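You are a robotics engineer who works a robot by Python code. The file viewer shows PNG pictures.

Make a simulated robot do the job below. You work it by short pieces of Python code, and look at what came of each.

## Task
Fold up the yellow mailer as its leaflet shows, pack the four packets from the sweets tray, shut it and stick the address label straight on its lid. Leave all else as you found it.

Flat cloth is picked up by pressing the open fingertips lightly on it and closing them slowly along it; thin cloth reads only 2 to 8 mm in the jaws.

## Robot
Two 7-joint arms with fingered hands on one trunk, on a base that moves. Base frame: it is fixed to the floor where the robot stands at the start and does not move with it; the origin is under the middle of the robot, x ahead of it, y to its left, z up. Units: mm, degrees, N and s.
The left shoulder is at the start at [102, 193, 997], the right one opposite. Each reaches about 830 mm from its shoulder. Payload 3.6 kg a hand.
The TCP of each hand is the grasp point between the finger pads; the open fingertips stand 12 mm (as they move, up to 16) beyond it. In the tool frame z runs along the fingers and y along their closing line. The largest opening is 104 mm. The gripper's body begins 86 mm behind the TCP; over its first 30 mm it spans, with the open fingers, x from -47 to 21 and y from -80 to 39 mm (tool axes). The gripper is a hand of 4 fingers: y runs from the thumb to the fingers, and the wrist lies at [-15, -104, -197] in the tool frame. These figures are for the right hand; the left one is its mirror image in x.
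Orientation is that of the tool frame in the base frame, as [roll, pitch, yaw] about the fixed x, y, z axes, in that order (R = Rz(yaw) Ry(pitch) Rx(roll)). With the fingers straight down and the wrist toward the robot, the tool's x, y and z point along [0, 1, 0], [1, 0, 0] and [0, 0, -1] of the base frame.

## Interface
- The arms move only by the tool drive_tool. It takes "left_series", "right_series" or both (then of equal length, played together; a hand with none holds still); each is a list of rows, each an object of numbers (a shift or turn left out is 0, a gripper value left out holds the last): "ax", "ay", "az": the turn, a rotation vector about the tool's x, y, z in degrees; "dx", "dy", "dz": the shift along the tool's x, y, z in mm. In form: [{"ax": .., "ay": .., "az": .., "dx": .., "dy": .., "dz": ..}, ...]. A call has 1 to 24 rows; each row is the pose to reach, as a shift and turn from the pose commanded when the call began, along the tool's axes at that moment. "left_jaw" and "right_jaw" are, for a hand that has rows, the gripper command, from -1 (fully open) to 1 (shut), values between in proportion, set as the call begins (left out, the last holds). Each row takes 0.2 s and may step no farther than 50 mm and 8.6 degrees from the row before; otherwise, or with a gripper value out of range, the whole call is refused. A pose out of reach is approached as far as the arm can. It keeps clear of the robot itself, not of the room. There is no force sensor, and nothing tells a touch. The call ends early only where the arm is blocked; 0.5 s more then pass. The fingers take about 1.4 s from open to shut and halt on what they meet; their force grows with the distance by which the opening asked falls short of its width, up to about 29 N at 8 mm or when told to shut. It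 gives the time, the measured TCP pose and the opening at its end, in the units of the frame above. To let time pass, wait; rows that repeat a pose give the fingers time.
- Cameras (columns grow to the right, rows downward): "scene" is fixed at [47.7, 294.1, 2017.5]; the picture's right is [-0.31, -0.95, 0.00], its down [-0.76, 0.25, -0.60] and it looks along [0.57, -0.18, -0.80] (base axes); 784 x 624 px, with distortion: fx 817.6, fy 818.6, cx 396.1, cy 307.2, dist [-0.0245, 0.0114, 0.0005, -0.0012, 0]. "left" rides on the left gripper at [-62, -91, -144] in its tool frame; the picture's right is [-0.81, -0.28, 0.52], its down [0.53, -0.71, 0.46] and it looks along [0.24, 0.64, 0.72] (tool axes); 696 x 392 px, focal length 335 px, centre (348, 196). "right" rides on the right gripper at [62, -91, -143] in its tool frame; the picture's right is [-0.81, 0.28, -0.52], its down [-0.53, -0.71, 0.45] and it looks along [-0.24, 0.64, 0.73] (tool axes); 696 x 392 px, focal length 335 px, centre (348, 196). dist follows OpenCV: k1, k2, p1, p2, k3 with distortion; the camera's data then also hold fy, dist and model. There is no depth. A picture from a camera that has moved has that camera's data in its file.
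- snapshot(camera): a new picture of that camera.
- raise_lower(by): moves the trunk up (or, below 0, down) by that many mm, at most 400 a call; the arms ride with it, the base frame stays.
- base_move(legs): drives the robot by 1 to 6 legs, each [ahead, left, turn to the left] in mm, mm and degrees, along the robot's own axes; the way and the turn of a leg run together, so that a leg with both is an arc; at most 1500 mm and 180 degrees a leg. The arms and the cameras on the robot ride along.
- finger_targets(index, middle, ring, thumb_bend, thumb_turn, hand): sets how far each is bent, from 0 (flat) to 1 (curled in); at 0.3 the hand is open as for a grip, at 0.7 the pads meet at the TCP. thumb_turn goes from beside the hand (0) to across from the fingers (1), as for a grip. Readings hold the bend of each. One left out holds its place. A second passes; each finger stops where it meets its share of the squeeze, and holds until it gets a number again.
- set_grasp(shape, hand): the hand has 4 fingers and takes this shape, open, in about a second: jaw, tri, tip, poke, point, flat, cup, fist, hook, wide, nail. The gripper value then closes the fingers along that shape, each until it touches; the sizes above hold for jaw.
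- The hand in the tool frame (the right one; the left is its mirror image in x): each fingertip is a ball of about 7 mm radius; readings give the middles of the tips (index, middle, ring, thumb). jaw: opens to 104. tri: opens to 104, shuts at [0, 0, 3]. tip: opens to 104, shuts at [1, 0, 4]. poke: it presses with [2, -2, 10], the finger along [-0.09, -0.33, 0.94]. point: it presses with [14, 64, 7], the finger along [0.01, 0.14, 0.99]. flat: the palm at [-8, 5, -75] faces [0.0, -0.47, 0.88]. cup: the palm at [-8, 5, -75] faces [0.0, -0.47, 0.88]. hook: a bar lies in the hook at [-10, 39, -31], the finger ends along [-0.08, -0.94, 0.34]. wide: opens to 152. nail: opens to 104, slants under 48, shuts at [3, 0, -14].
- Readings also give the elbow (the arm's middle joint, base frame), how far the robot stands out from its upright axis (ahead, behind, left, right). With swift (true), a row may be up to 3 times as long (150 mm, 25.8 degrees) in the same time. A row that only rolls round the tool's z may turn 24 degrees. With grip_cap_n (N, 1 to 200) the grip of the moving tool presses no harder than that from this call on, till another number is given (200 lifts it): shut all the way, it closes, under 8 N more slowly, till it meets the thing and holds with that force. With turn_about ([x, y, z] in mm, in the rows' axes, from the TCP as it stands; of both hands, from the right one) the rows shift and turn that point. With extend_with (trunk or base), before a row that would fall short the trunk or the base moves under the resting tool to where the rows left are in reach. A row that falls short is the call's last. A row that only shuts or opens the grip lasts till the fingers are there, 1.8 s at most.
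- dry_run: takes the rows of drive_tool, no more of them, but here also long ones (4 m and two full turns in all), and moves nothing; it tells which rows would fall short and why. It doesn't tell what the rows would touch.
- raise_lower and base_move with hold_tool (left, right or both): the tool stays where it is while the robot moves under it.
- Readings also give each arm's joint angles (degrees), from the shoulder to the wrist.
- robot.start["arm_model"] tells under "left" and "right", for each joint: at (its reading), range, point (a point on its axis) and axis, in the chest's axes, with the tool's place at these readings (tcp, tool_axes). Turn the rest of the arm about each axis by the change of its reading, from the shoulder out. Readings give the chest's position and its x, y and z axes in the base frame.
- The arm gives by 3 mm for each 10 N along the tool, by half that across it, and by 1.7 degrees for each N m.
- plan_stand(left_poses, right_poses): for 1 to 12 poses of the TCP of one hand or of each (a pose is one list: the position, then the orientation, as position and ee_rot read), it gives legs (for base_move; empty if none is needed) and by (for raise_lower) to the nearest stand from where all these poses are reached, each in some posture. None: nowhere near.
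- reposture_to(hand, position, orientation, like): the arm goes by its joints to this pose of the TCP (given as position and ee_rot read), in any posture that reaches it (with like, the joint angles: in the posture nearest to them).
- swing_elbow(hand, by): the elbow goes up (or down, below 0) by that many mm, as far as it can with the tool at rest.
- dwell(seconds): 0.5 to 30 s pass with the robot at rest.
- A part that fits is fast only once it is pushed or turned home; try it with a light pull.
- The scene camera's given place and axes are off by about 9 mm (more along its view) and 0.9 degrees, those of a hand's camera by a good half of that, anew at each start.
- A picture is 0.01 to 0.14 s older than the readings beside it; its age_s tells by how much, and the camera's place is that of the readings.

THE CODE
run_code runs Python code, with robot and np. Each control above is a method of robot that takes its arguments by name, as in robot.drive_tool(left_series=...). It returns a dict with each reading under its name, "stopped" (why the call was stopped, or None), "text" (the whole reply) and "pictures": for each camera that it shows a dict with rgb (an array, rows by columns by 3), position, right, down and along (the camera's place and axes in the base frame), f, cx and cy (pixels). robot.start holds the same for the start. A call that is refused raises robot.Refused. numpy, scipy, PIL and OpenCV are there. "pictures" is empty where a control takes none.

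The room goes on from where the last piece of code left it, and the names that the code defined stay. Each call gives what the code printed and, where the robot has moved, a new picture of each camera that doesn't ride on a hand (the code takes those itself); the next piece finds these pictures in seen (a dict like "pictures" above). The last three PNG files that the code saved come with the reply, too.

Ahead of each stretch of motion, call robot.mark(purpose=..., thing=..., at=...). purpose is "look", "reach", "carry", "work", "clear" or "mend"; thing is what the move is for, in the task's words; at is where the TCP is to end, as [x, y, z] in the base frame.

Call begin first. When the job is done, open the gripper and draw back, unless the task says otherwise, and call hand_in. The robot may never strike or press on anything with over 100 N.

Request:
begin()

```text
The code runs in /workdir/runs/start0.
time: 0.0
left_position: [408.1, 340.3, 970.5]
left_ee_rot: [-180.0, 0.1, 90.0]
left_gripper_width: 103.9
left_shape: jaw
left_bend: [0.3, 0.3, 0.3, 0.3, 0.97]
left_fingertips: [[-6.5, 57.1, 3.0], [10.4, 58.6, 4.7], [28.4, 60.0, -0.1], [0.6, -59.6, 2.2]]
left_joint angles: [48.2, 85.6, 32.4, 129.5, 90.5, -96.7, 37.4]
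left_elbow: [124.9, 503.3, 995.2]
right_position: [496.3, -129.2, 1032.1]
right_ee_rot: [179.9, 0.1, 89.9]
right_gripper_width: 103.8
right_shape: jaw
right_bend: [0.3, 0.3, 0.3, 0.3, 0.97]
right_fingertips: [[6.2, 57.5, 2.5], [-11.2, 58.9, 3.8], [-27.9, 58.6, 0.5], [-0.2, -58.3, 2.0]]
right_joint angles: [136.8, 39.2, -52.5, 114.4, -103.5, 115.1, -115.1]
right_elbow: [352.4, -370.3, 1052.5]
trunk travel left (down, up): [-225.0, 311.0]
robot x, y, heading: [0.2, 3.5, 0.2]
stands out: [573.0, 294.0, 573.0, 447.0]
chest position: [86.1, -0.7, 1009.1]
chest axes: [[0.7872, 0.0, -0.6166], [0.0, 1.0, 0.0], [0.6166, 0.0, 0.7872]]
at 0 s; pictures: scene
```

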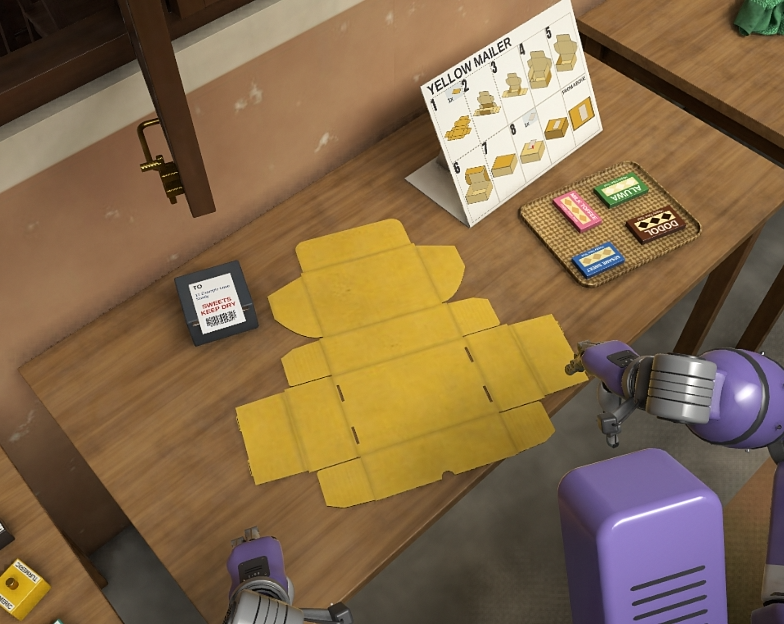

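```python
import numpy as np, cv2, os
from PIL import Image
print(robot.start.keys())
print(robot.start['arm_model'])
S=robot.start['pictures']['scene']
print({k:v for k,v in S.items() if k!='rgb'})
def save(p,name,crop=None,scale=1):
    im=p['rgb'] if isinstance(p,dict) else p
    if crop: im=im[crop[1]:crop[3],crop[0]:crop[2]]
    if scale!=1: im=cv2.resize(im,None,fx=scale,fy=scale,interpolation=cv2.INTER_CUBIC)
    Image.fromarray(im).save(name)
L=robot.snapshot(camera='left'); R=robot.snapshot(camera='right')
print(L.keys())
L0=L['pictures']['left'];R0=R['pictures']['right']
print({k:v for k,v in L0.items() if k!='rgb'})
print({k:v for k,v in R0.items() if k!='rgb'})
save(S,'leaf.png',(400,0,620,230),5)
save(L0,'l.png',None,2);save(R0,'r.png',None,2)
```

```text
dict_keys(['stopped', 'text', 'time', 'left_position', 'left_ee_rot', 'left_gripper_width', 'left_shape', 'left_bend', 'left_fingertips', 'left_joint angles', 'left_elbow', 'right_position', 'right_ee_rot', 'right_gripper_width', 'right_shape', 'right_bend', 'right_fingertips', 'right_joint angles', 'right_elbow', 'trunk travel left (down, up)', 'robot x, y, heading', 'stands out', 'chest position', 'chest axes', 'pictures', 'arm_model'])
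{'left': {'at': [48.18, 85.64, 32.4, 129.52, 90.47, -96.67, 37.39], 'range': [[-66.0, 170.0], [-23.0, 147.0], [-147.0, 147.0], [2.0, 144.0], [-164.0, 164.0], [-115.0, 115.0], [-172.0, 172.0]], 'point': [[20.0, 124.6, 0.0], [20.0, 192.6, 0.0], [25.3, 285.9, -4.7], [42.5, 504.9, 12.9], [55.2, 472.5, 103.1], [73.0, 354.4, 258.3], [126.2, 354.4, 244.1]], 'axis': [[0.0, -1.0, 0.0], [0.6668, 0.0, 0.7453], [-0.0566, -0.9971, 0.0507], [0.9847, -0.0641, -0.1619], [-0.091, 0.6032, -0.7924], [-0.1565, -0.7945, -0.5868], [-0.9662, 0.0001, 0.2576]], 'slides': [False, False, False, False, False, False, False], 'tcp': [276.9, 339.4, 167.4], 'tool_axes': [[0.0001, 1.0, 0.0001], [0.7872, -0.0001, 0.6166], [0.6166, 0.0, -0.7872]]}, 'right': {'at': [136.83, 39.2, -52.45, 114.38, -103.48, 115.09, -115.06], 'range': [[-66.0, 170.0], [-23.0, 147.0], [-147.0, 147.0], [2.0, 144.0], [-164.0, 164.0], [-115.0, 115.0], [-172.0, 172.0]], 'point': [[20.0, -124.6, 0.0], [20.0, -192.6, 0.0], [69.6, -251.8, 52.9], [182.4, -371.9, 199.2], [166.6, -305.7, 267.8], [105.6, -145.0, 361.6], [158.8, -145.0, 347.5]], 'axis': [[0.0, -1.0, 0.0], [0.7294, 0.0, -0.6841], [0.5302, -0.632, 0.5652], [-0.8418, -0.4723, 0.2615], [-0.3115, 0.8205, 0.4793], [-0.2325, 0.4232, -0.8757], [0.9665, 0.0, -0.2566]], 'slides': [False, False, False, False, False, False, False], 'tcp': [309.5, -130.0, 271.0], 'tool_axes': [[-0.0001, 1.0, -0.0003], [0.7866, 0.0003, 0.6174], [0.6174, -0.0002, -0.7866]]}}
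{'position': array([  47.7,  294.1, 2017.5]), 'right': array([-0.3072, -0.9516,  0.    ]), 'down': array([-0.7638,  0.2466, -0.5965]), 'along': array([ 0.5676, -0.1832, -0.8026]), 'f': 817.6, 'cx': 396.1, 'cy': 307.2, 'fy': 818.6, 'dist': array([-0.0245,  0.0114,  0.0005, -0.0012,  0.    ]), 'model': 'radial', 'age_s': 0.119}
dict_keys(['stopped', 'text', 'taken', 'pictures'])
{'position': array([ 314.9,  277.1, 1115.1]), 'right': array([-0.2746, -0.8101, -0.518 ]), 'down': array([-0.713 ,  0.533 , -0.4555]), 'along': array([ 0.6451,  0.2443, -0.7241]), 'f': 334.6, 'cx': 348.0, 'cy': 196.0, 'age_s': 0.119}
{'position': array([ 406.2,  -67.8, 1174.4]), 'right': array([ 0.2749, -0.8104,  0.5174]), 'down': array([-0.7116, -0.5334, -0.4573]), 'along': array([ 0.6466, -0.2425, -0.7233]), 'f': 334.6, 'cx': 348.0, 'cy': 196.0, 'age_s': 0.126}
at 0 s; pictures: leaf.png, l.png, r.png
```

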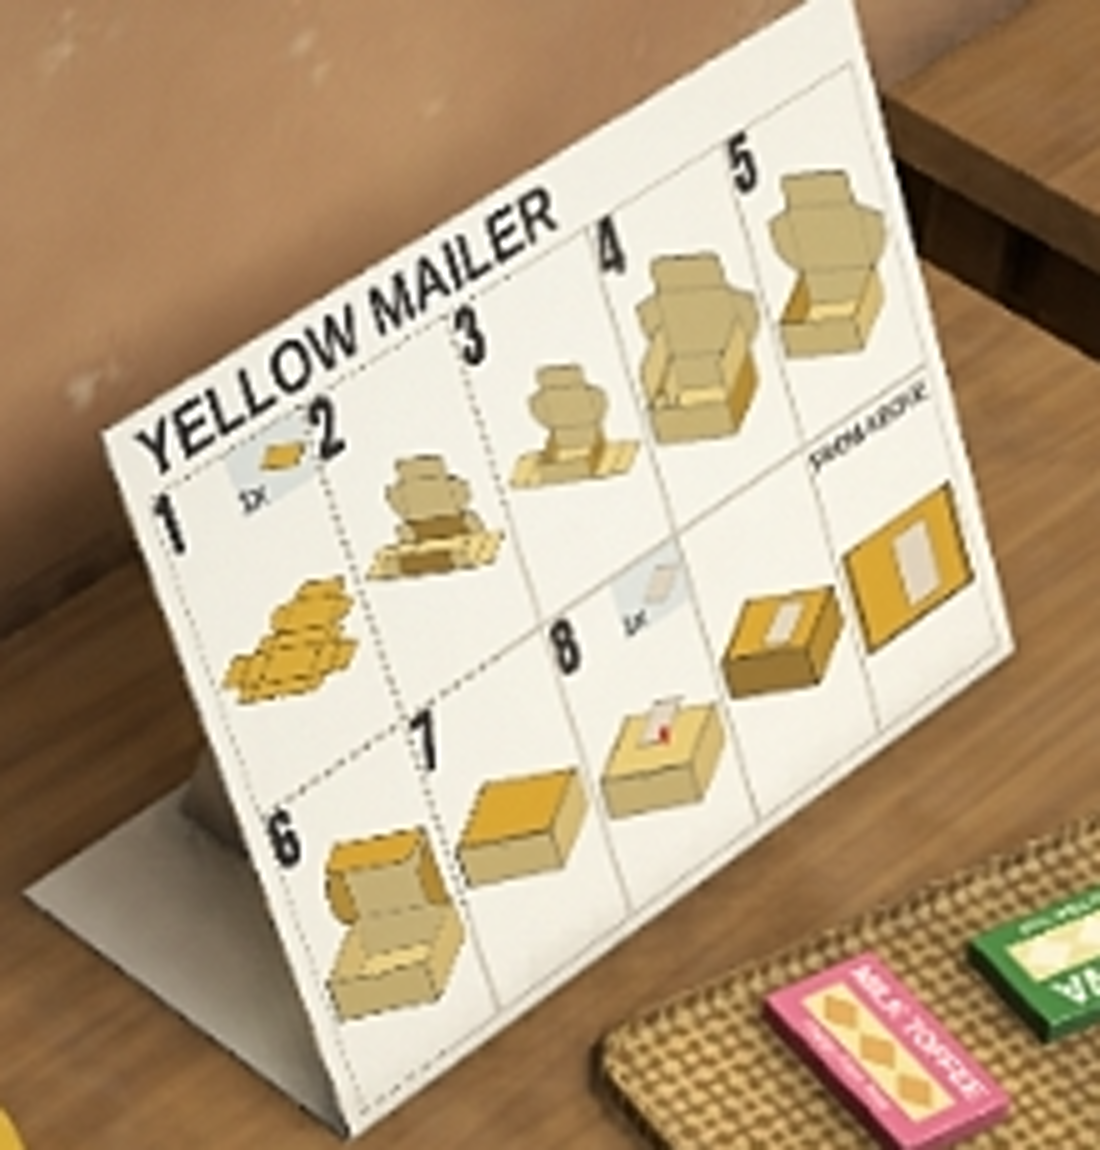

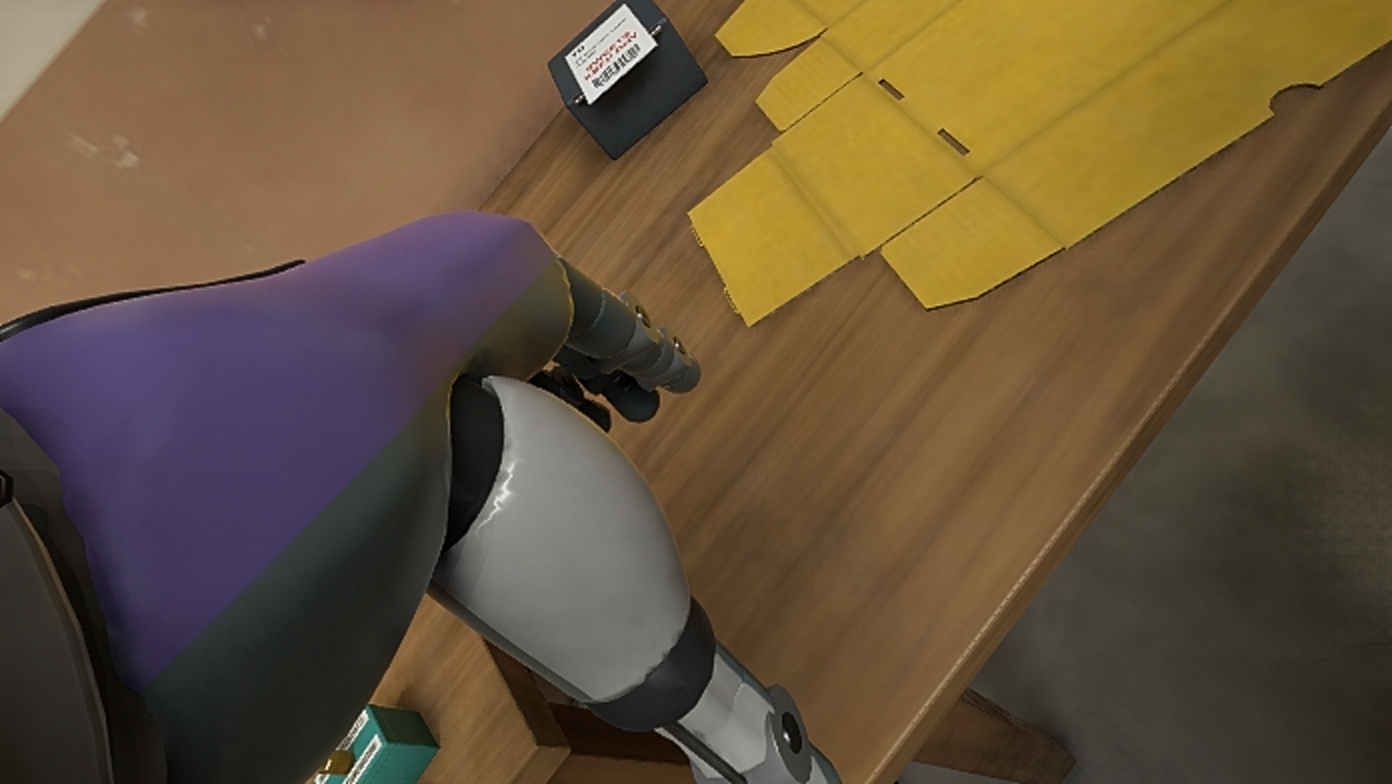

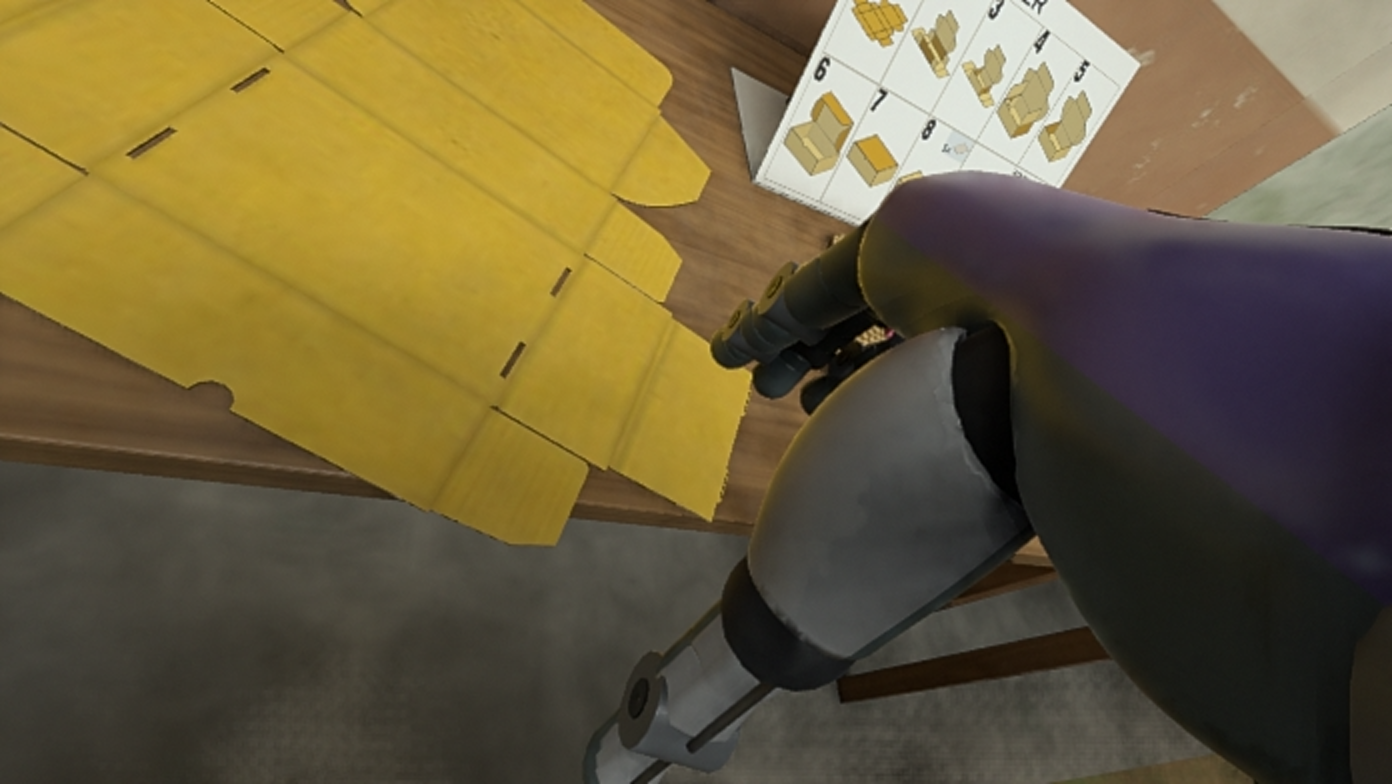

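```python
save(R0,'a.png',(360,0,580,120),6)
src=np.float32([[421,86],[570,-3],[603,129],[470,227]]);dst=np.float32([[0,0],[1500,0],[1500,1050],[0,1050]])
H=cv2.getPerspectiveTransform(src,dst)
Image.fromarray(cv2.warpPerspective(S['rgb'],H,(1500,1050),flags=cv2.INTER_LANCZOS4)).save('b.png')
save(S,'c.png',(220,200,620,520),4)
```

```text
at 0 s; pictures: a.png, b.png, c.png
```

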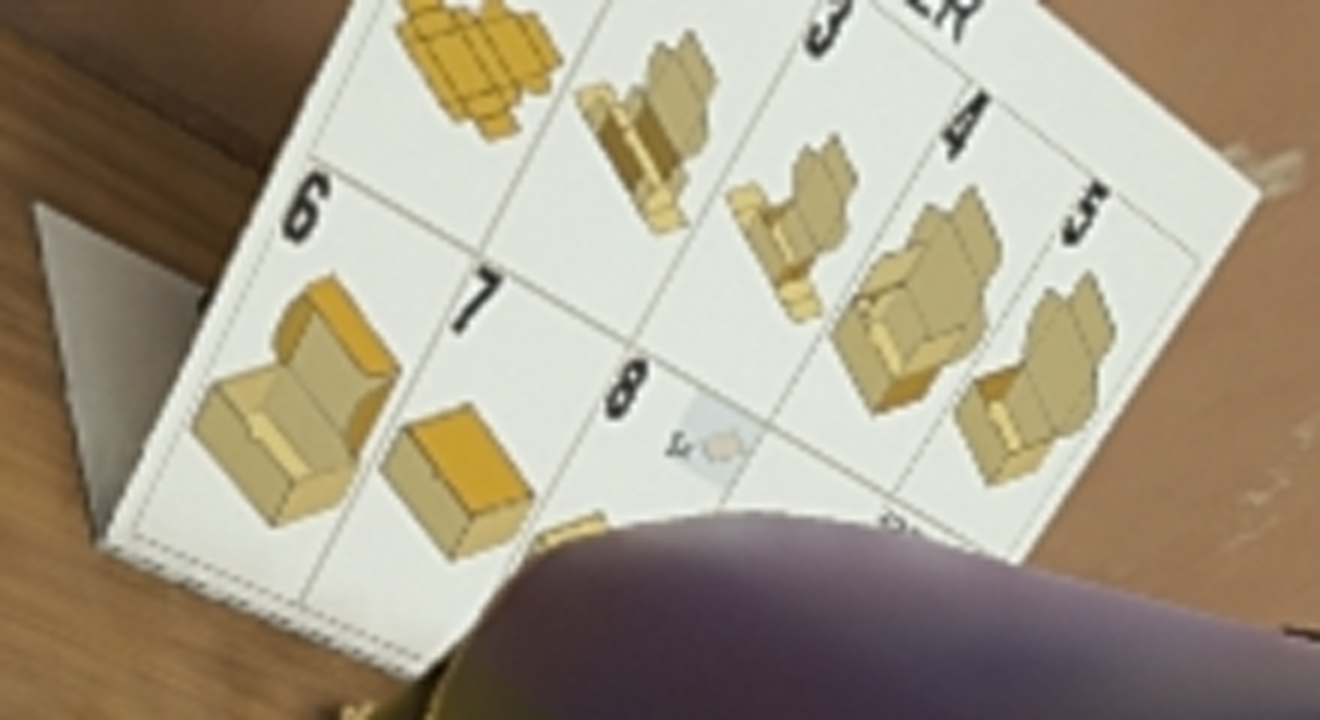

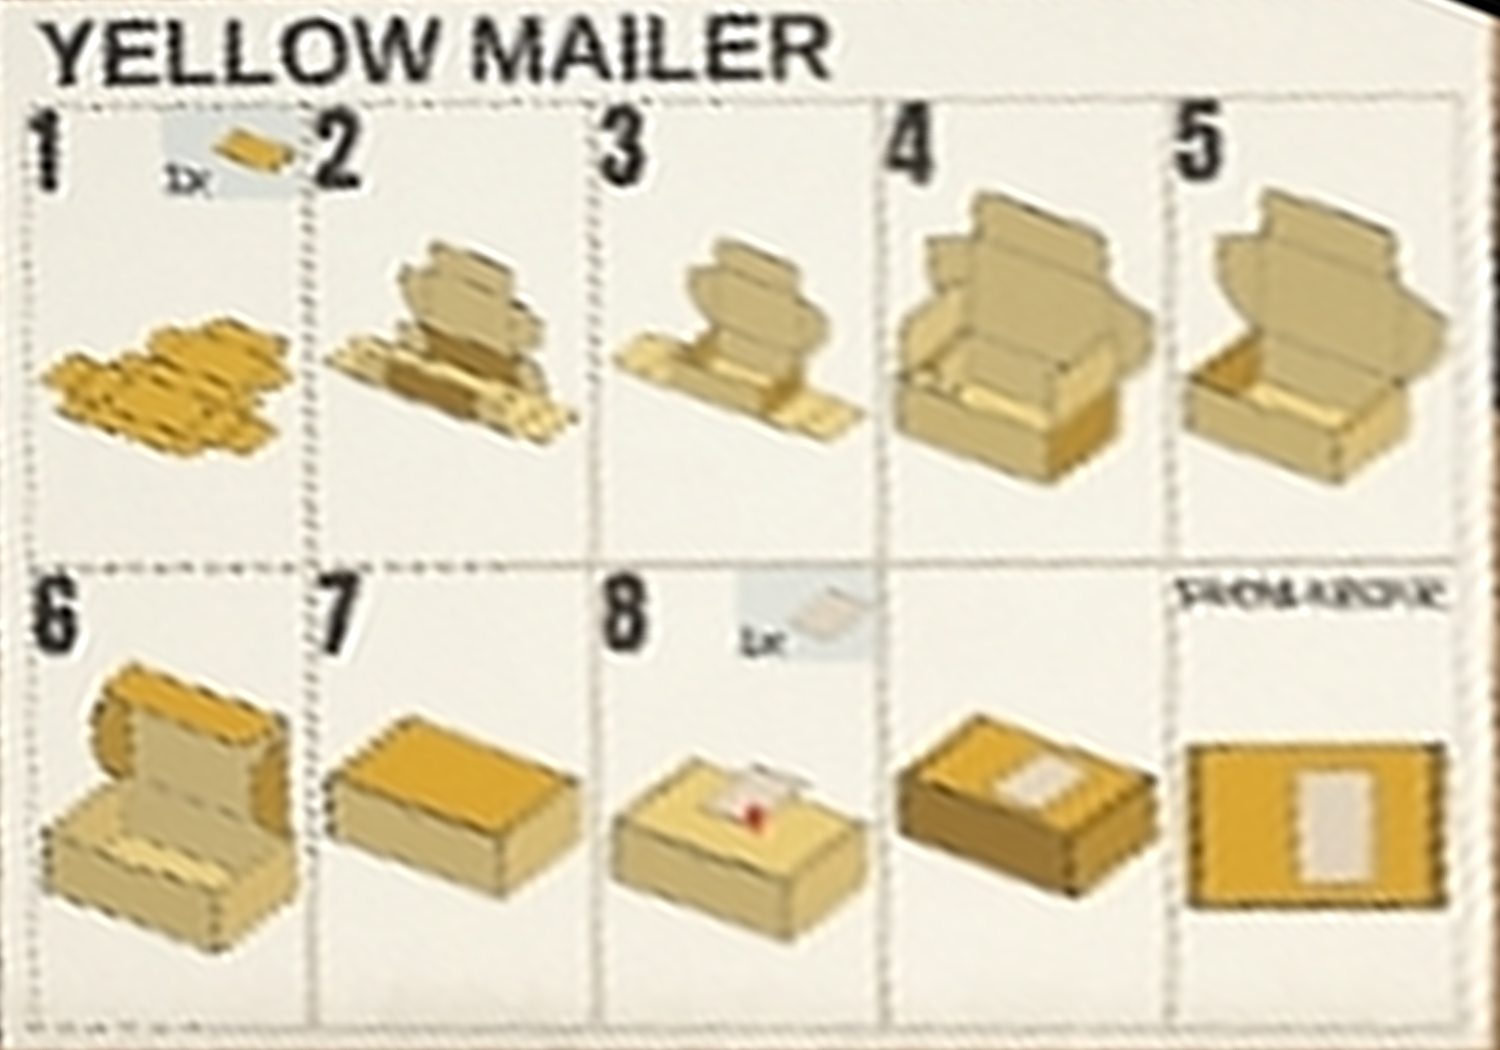

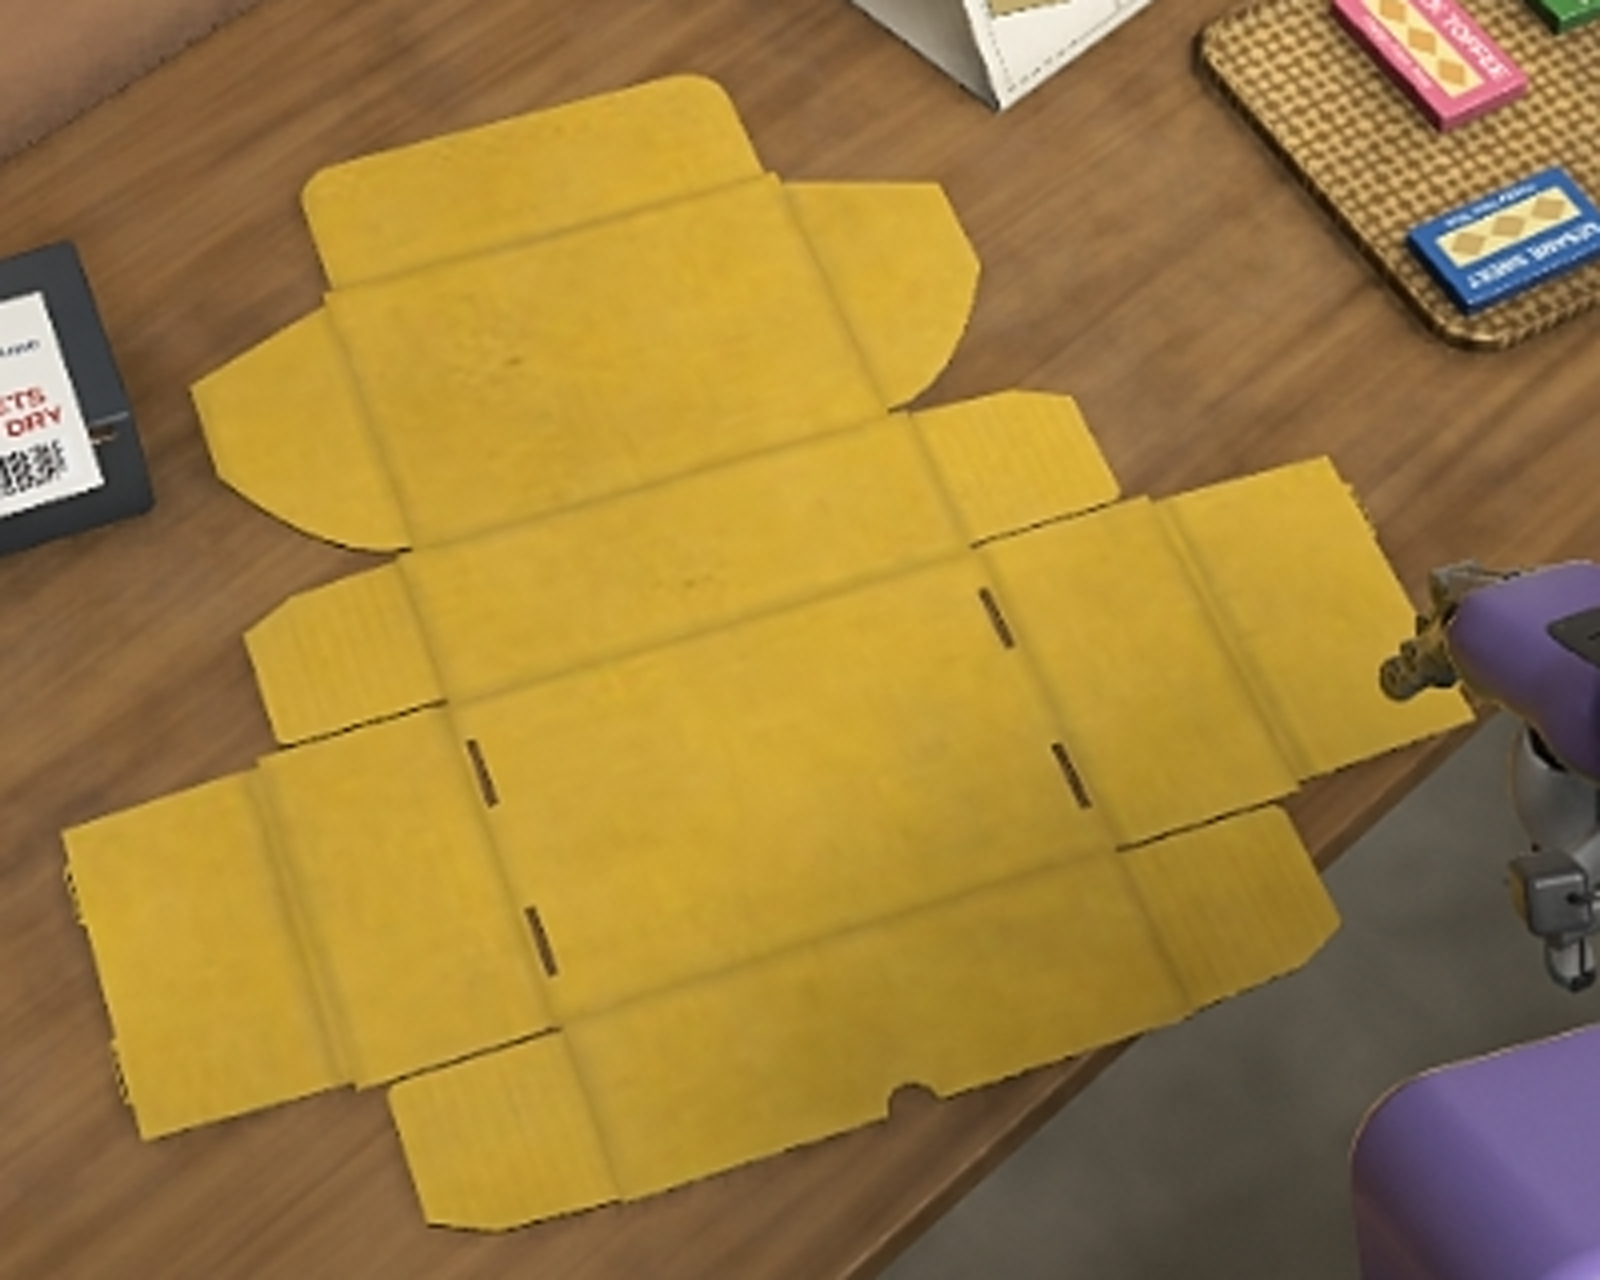

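```python
from scipy.spatial.transform import Rotation as Rot
from scipy.optimize import least_squares
np.set_printoptions(precision=1,suppress=True,linewidth=160)
def camR(c): return np.array([c['right'],c['down'],c['along']],float)
def K(c): return np.array([[c['f'],0,c['cx']],[0,c.get('fy',c['f']),c['cy']],[0,0,1.]])
def ray(c,uv):
    d=c.get('dist',np.zeros(5))
    n=cv2.undistortPoints(np.array([[uv]],float),K(c),np.array(d,float))[0,0]
    v=camR(c).T@np.array([n[0],n[1],1.]); return v/np.linalg.norm(v)
def proj(c,P):
    P=np.atleast_2d(P).astype(float); q=(P-c['position'])@camR(c).T
    uv,_=cv2.projectPoints(q,np.zeros(3),np.zeros(3),K(c),np.array(c.get('dist',np.zeros(5)),float))
    return uv[:,0,:]
def onz(c,uv,z):
    v=ray(c,uv); return c['position']+v*(z-c['position'][2])/v[2]
def tri(*obs):
    A=np.zeros((3,3));b=np.zeros(3)
    for c,uv in obs:
        v=ray(c,uv);M=np.eye(3)-np.outer(v,v);A+=M;b+=M@c['position']
    P=np.linalg.solve(A,b)
    return P,[round(float(np.linalg.norm(np.cross(P-c['position'],ray(c,uv)))),1) for c,uv in obs]
s=lambda u,v:(220+(u+.5)/4-.5,200+(v+.5)/4-.5)
h=lambda u,v:((u+.5)/2-.5,(v+.5)/2-.5)
pts={'slotLF':[(S,s(541,941)),(L0,h(953,141)),(R0,h(151,143))],
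'slotLB':[(S,s(482,772)),(L0,h(891,89)),(R0,h(250,79))],
'slotRB':[(S,s(996,618)),(R0,h(561,281))],
'slotRF':[(S,s(1071,775)),(R0,h(513,359))],
'flapLF':[(S,s(143,1140)),(L0,h(750,326))],
'flapLB':[(S,s(62,830)),(L0,h(688,213))],
'flapRF':[(S,s(1474,719)),(R0,h(711,521))],
'notch':[(S,s(908,1083)),(L0,h(1298,84)),(R0,h(222,384))]}
for k,o in pts.items(): print(k,*tri(*o))
print(tri((L0,h(953,141)),(R0,h(151,143))),tri((L0,h(891,89)),(R0,h(250,79))))
save(S,'a.png',(150,240,290,360),8);save(L0,'b.png',(260,0,370,90),10);save(S,'c.png',(500,140,720,300),6)
```

```text
slotLF [670.5 164.6 797.5] [8.4, 10.0, 5.2]
slotLB [756.2 166.7 796.4] [9.1, 11.0, 6.8]
slotRB [759.4 -67.  807.9] [6.9, 6.9]
slotRF [669.7 -67.7 817.6] [5.9, 5.9]
flapLF [665.4 340.8 751.4] [0.2, 0.2]
flapLB [815.9 343.6 760. ] [0.1, 0.1]
flapRF [ 675.  -263.8  760.6] [7.8, 7.8]
notch [560.   43.1 804.3] [8.7, 11.9, 5.3]
(array([663.4, 165.3, 799.3]), [6.4, 6.4]) (array([745.8, 167.2, 799.9]), [7.3, 7.3])
at 0 s; pictures: a.png, b.png, c.png
```

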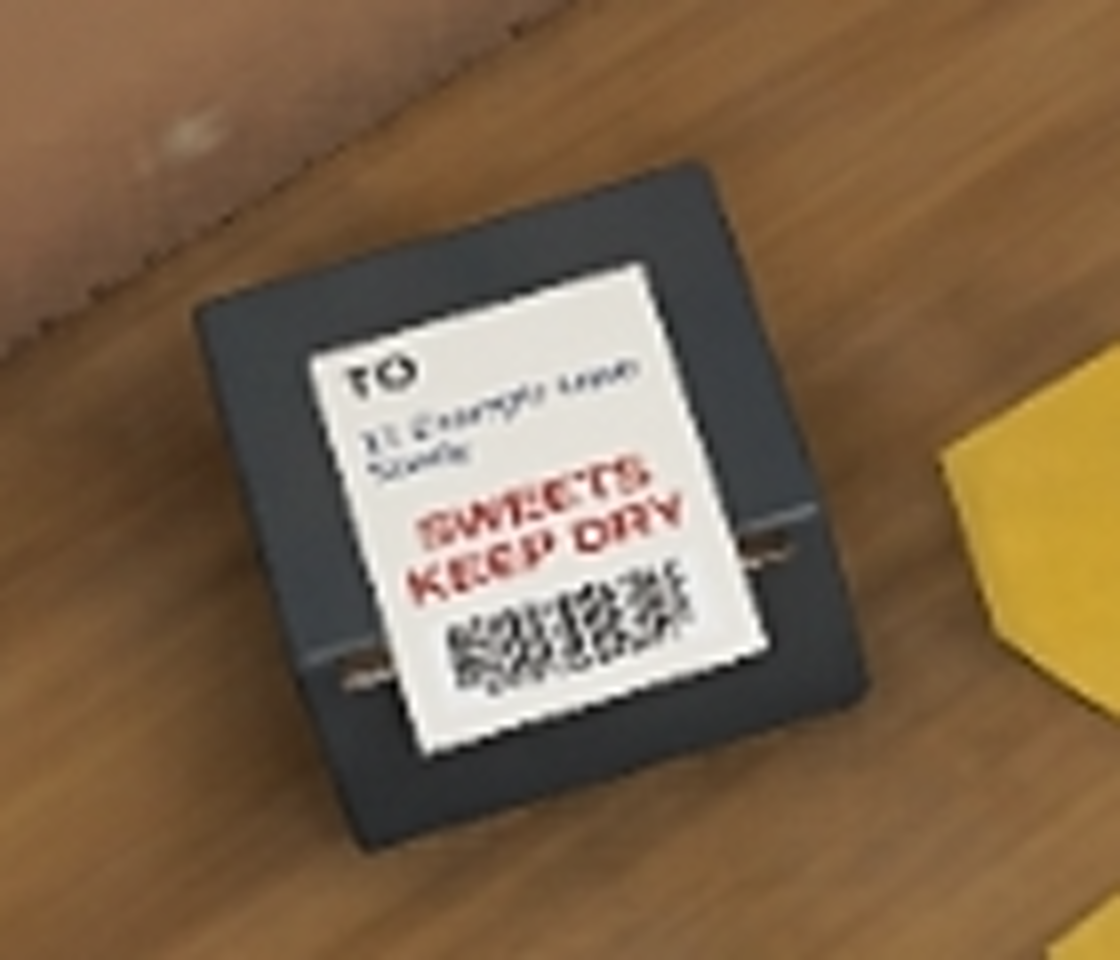

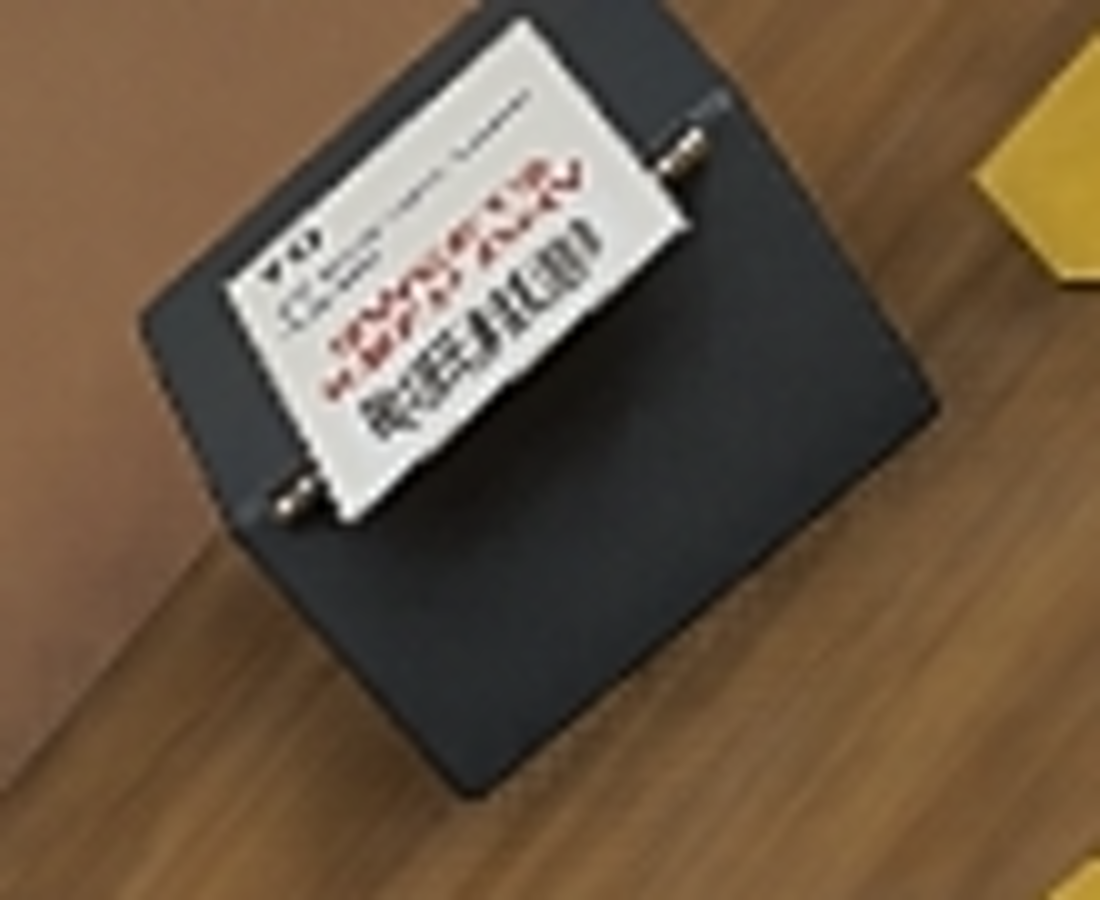

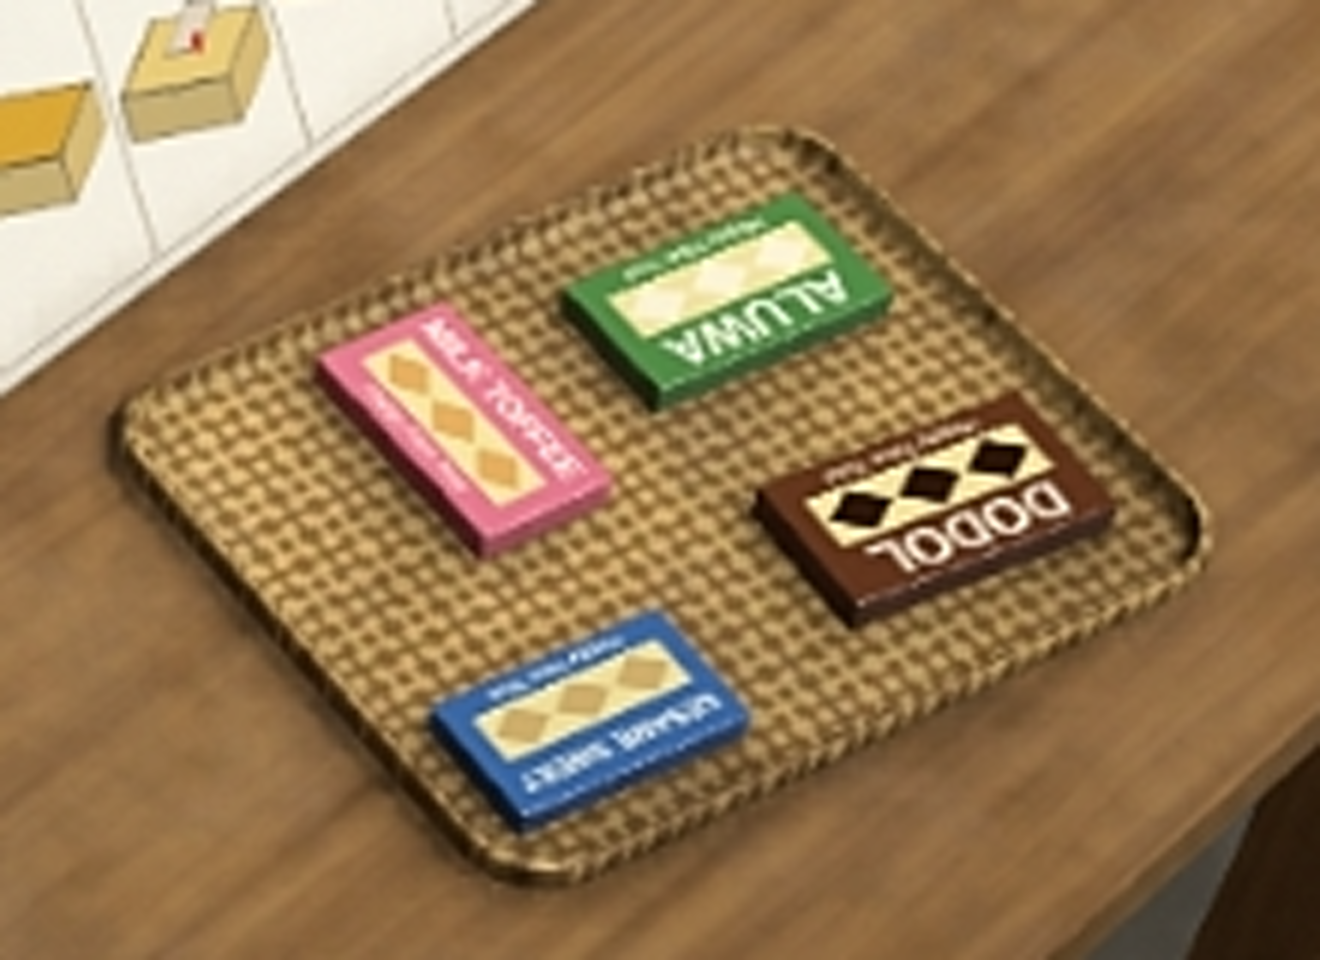

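```python
def grid(p,name,crop,scale,step=10):
    im=p['rgb'][crop[1]:crop[3],crop[0]:crop[2]]
    im=cv2.resize(im,None,fx=scale,fy=scale,interpolation=cv2.INTER_CUBIC).copy()
    for u in range((crop[0]//step+1)*step,crop[2],step):
        x=int((u-crop[0]+.5)*scale); cv2.line(im,(x,0),(x,8),(255,255,255),1); cv2.putText(im,str(u),(x-12,22),0,.4,(255,255,255),1)
    for v in range((crop[1]//step+1)*step,crop[3],step):
        y=int((v-crop[1]+.5)*scale); cv2.line(im,(0,y),(8,y),(255,255,255),1); cv2.putText(im,str(v),(10,y+4),0,.4,(255,255,255),1)
    Image.fromarray(im).save(name)
save(L0,'a.png',(330,0,696,220),4);save(R0,'b.png',(0,0,400,290),4);save(S,'c.png',(540,320,700,460),8)
```

```text
at 0 s; pictures: a.png, b.png, c.png
```

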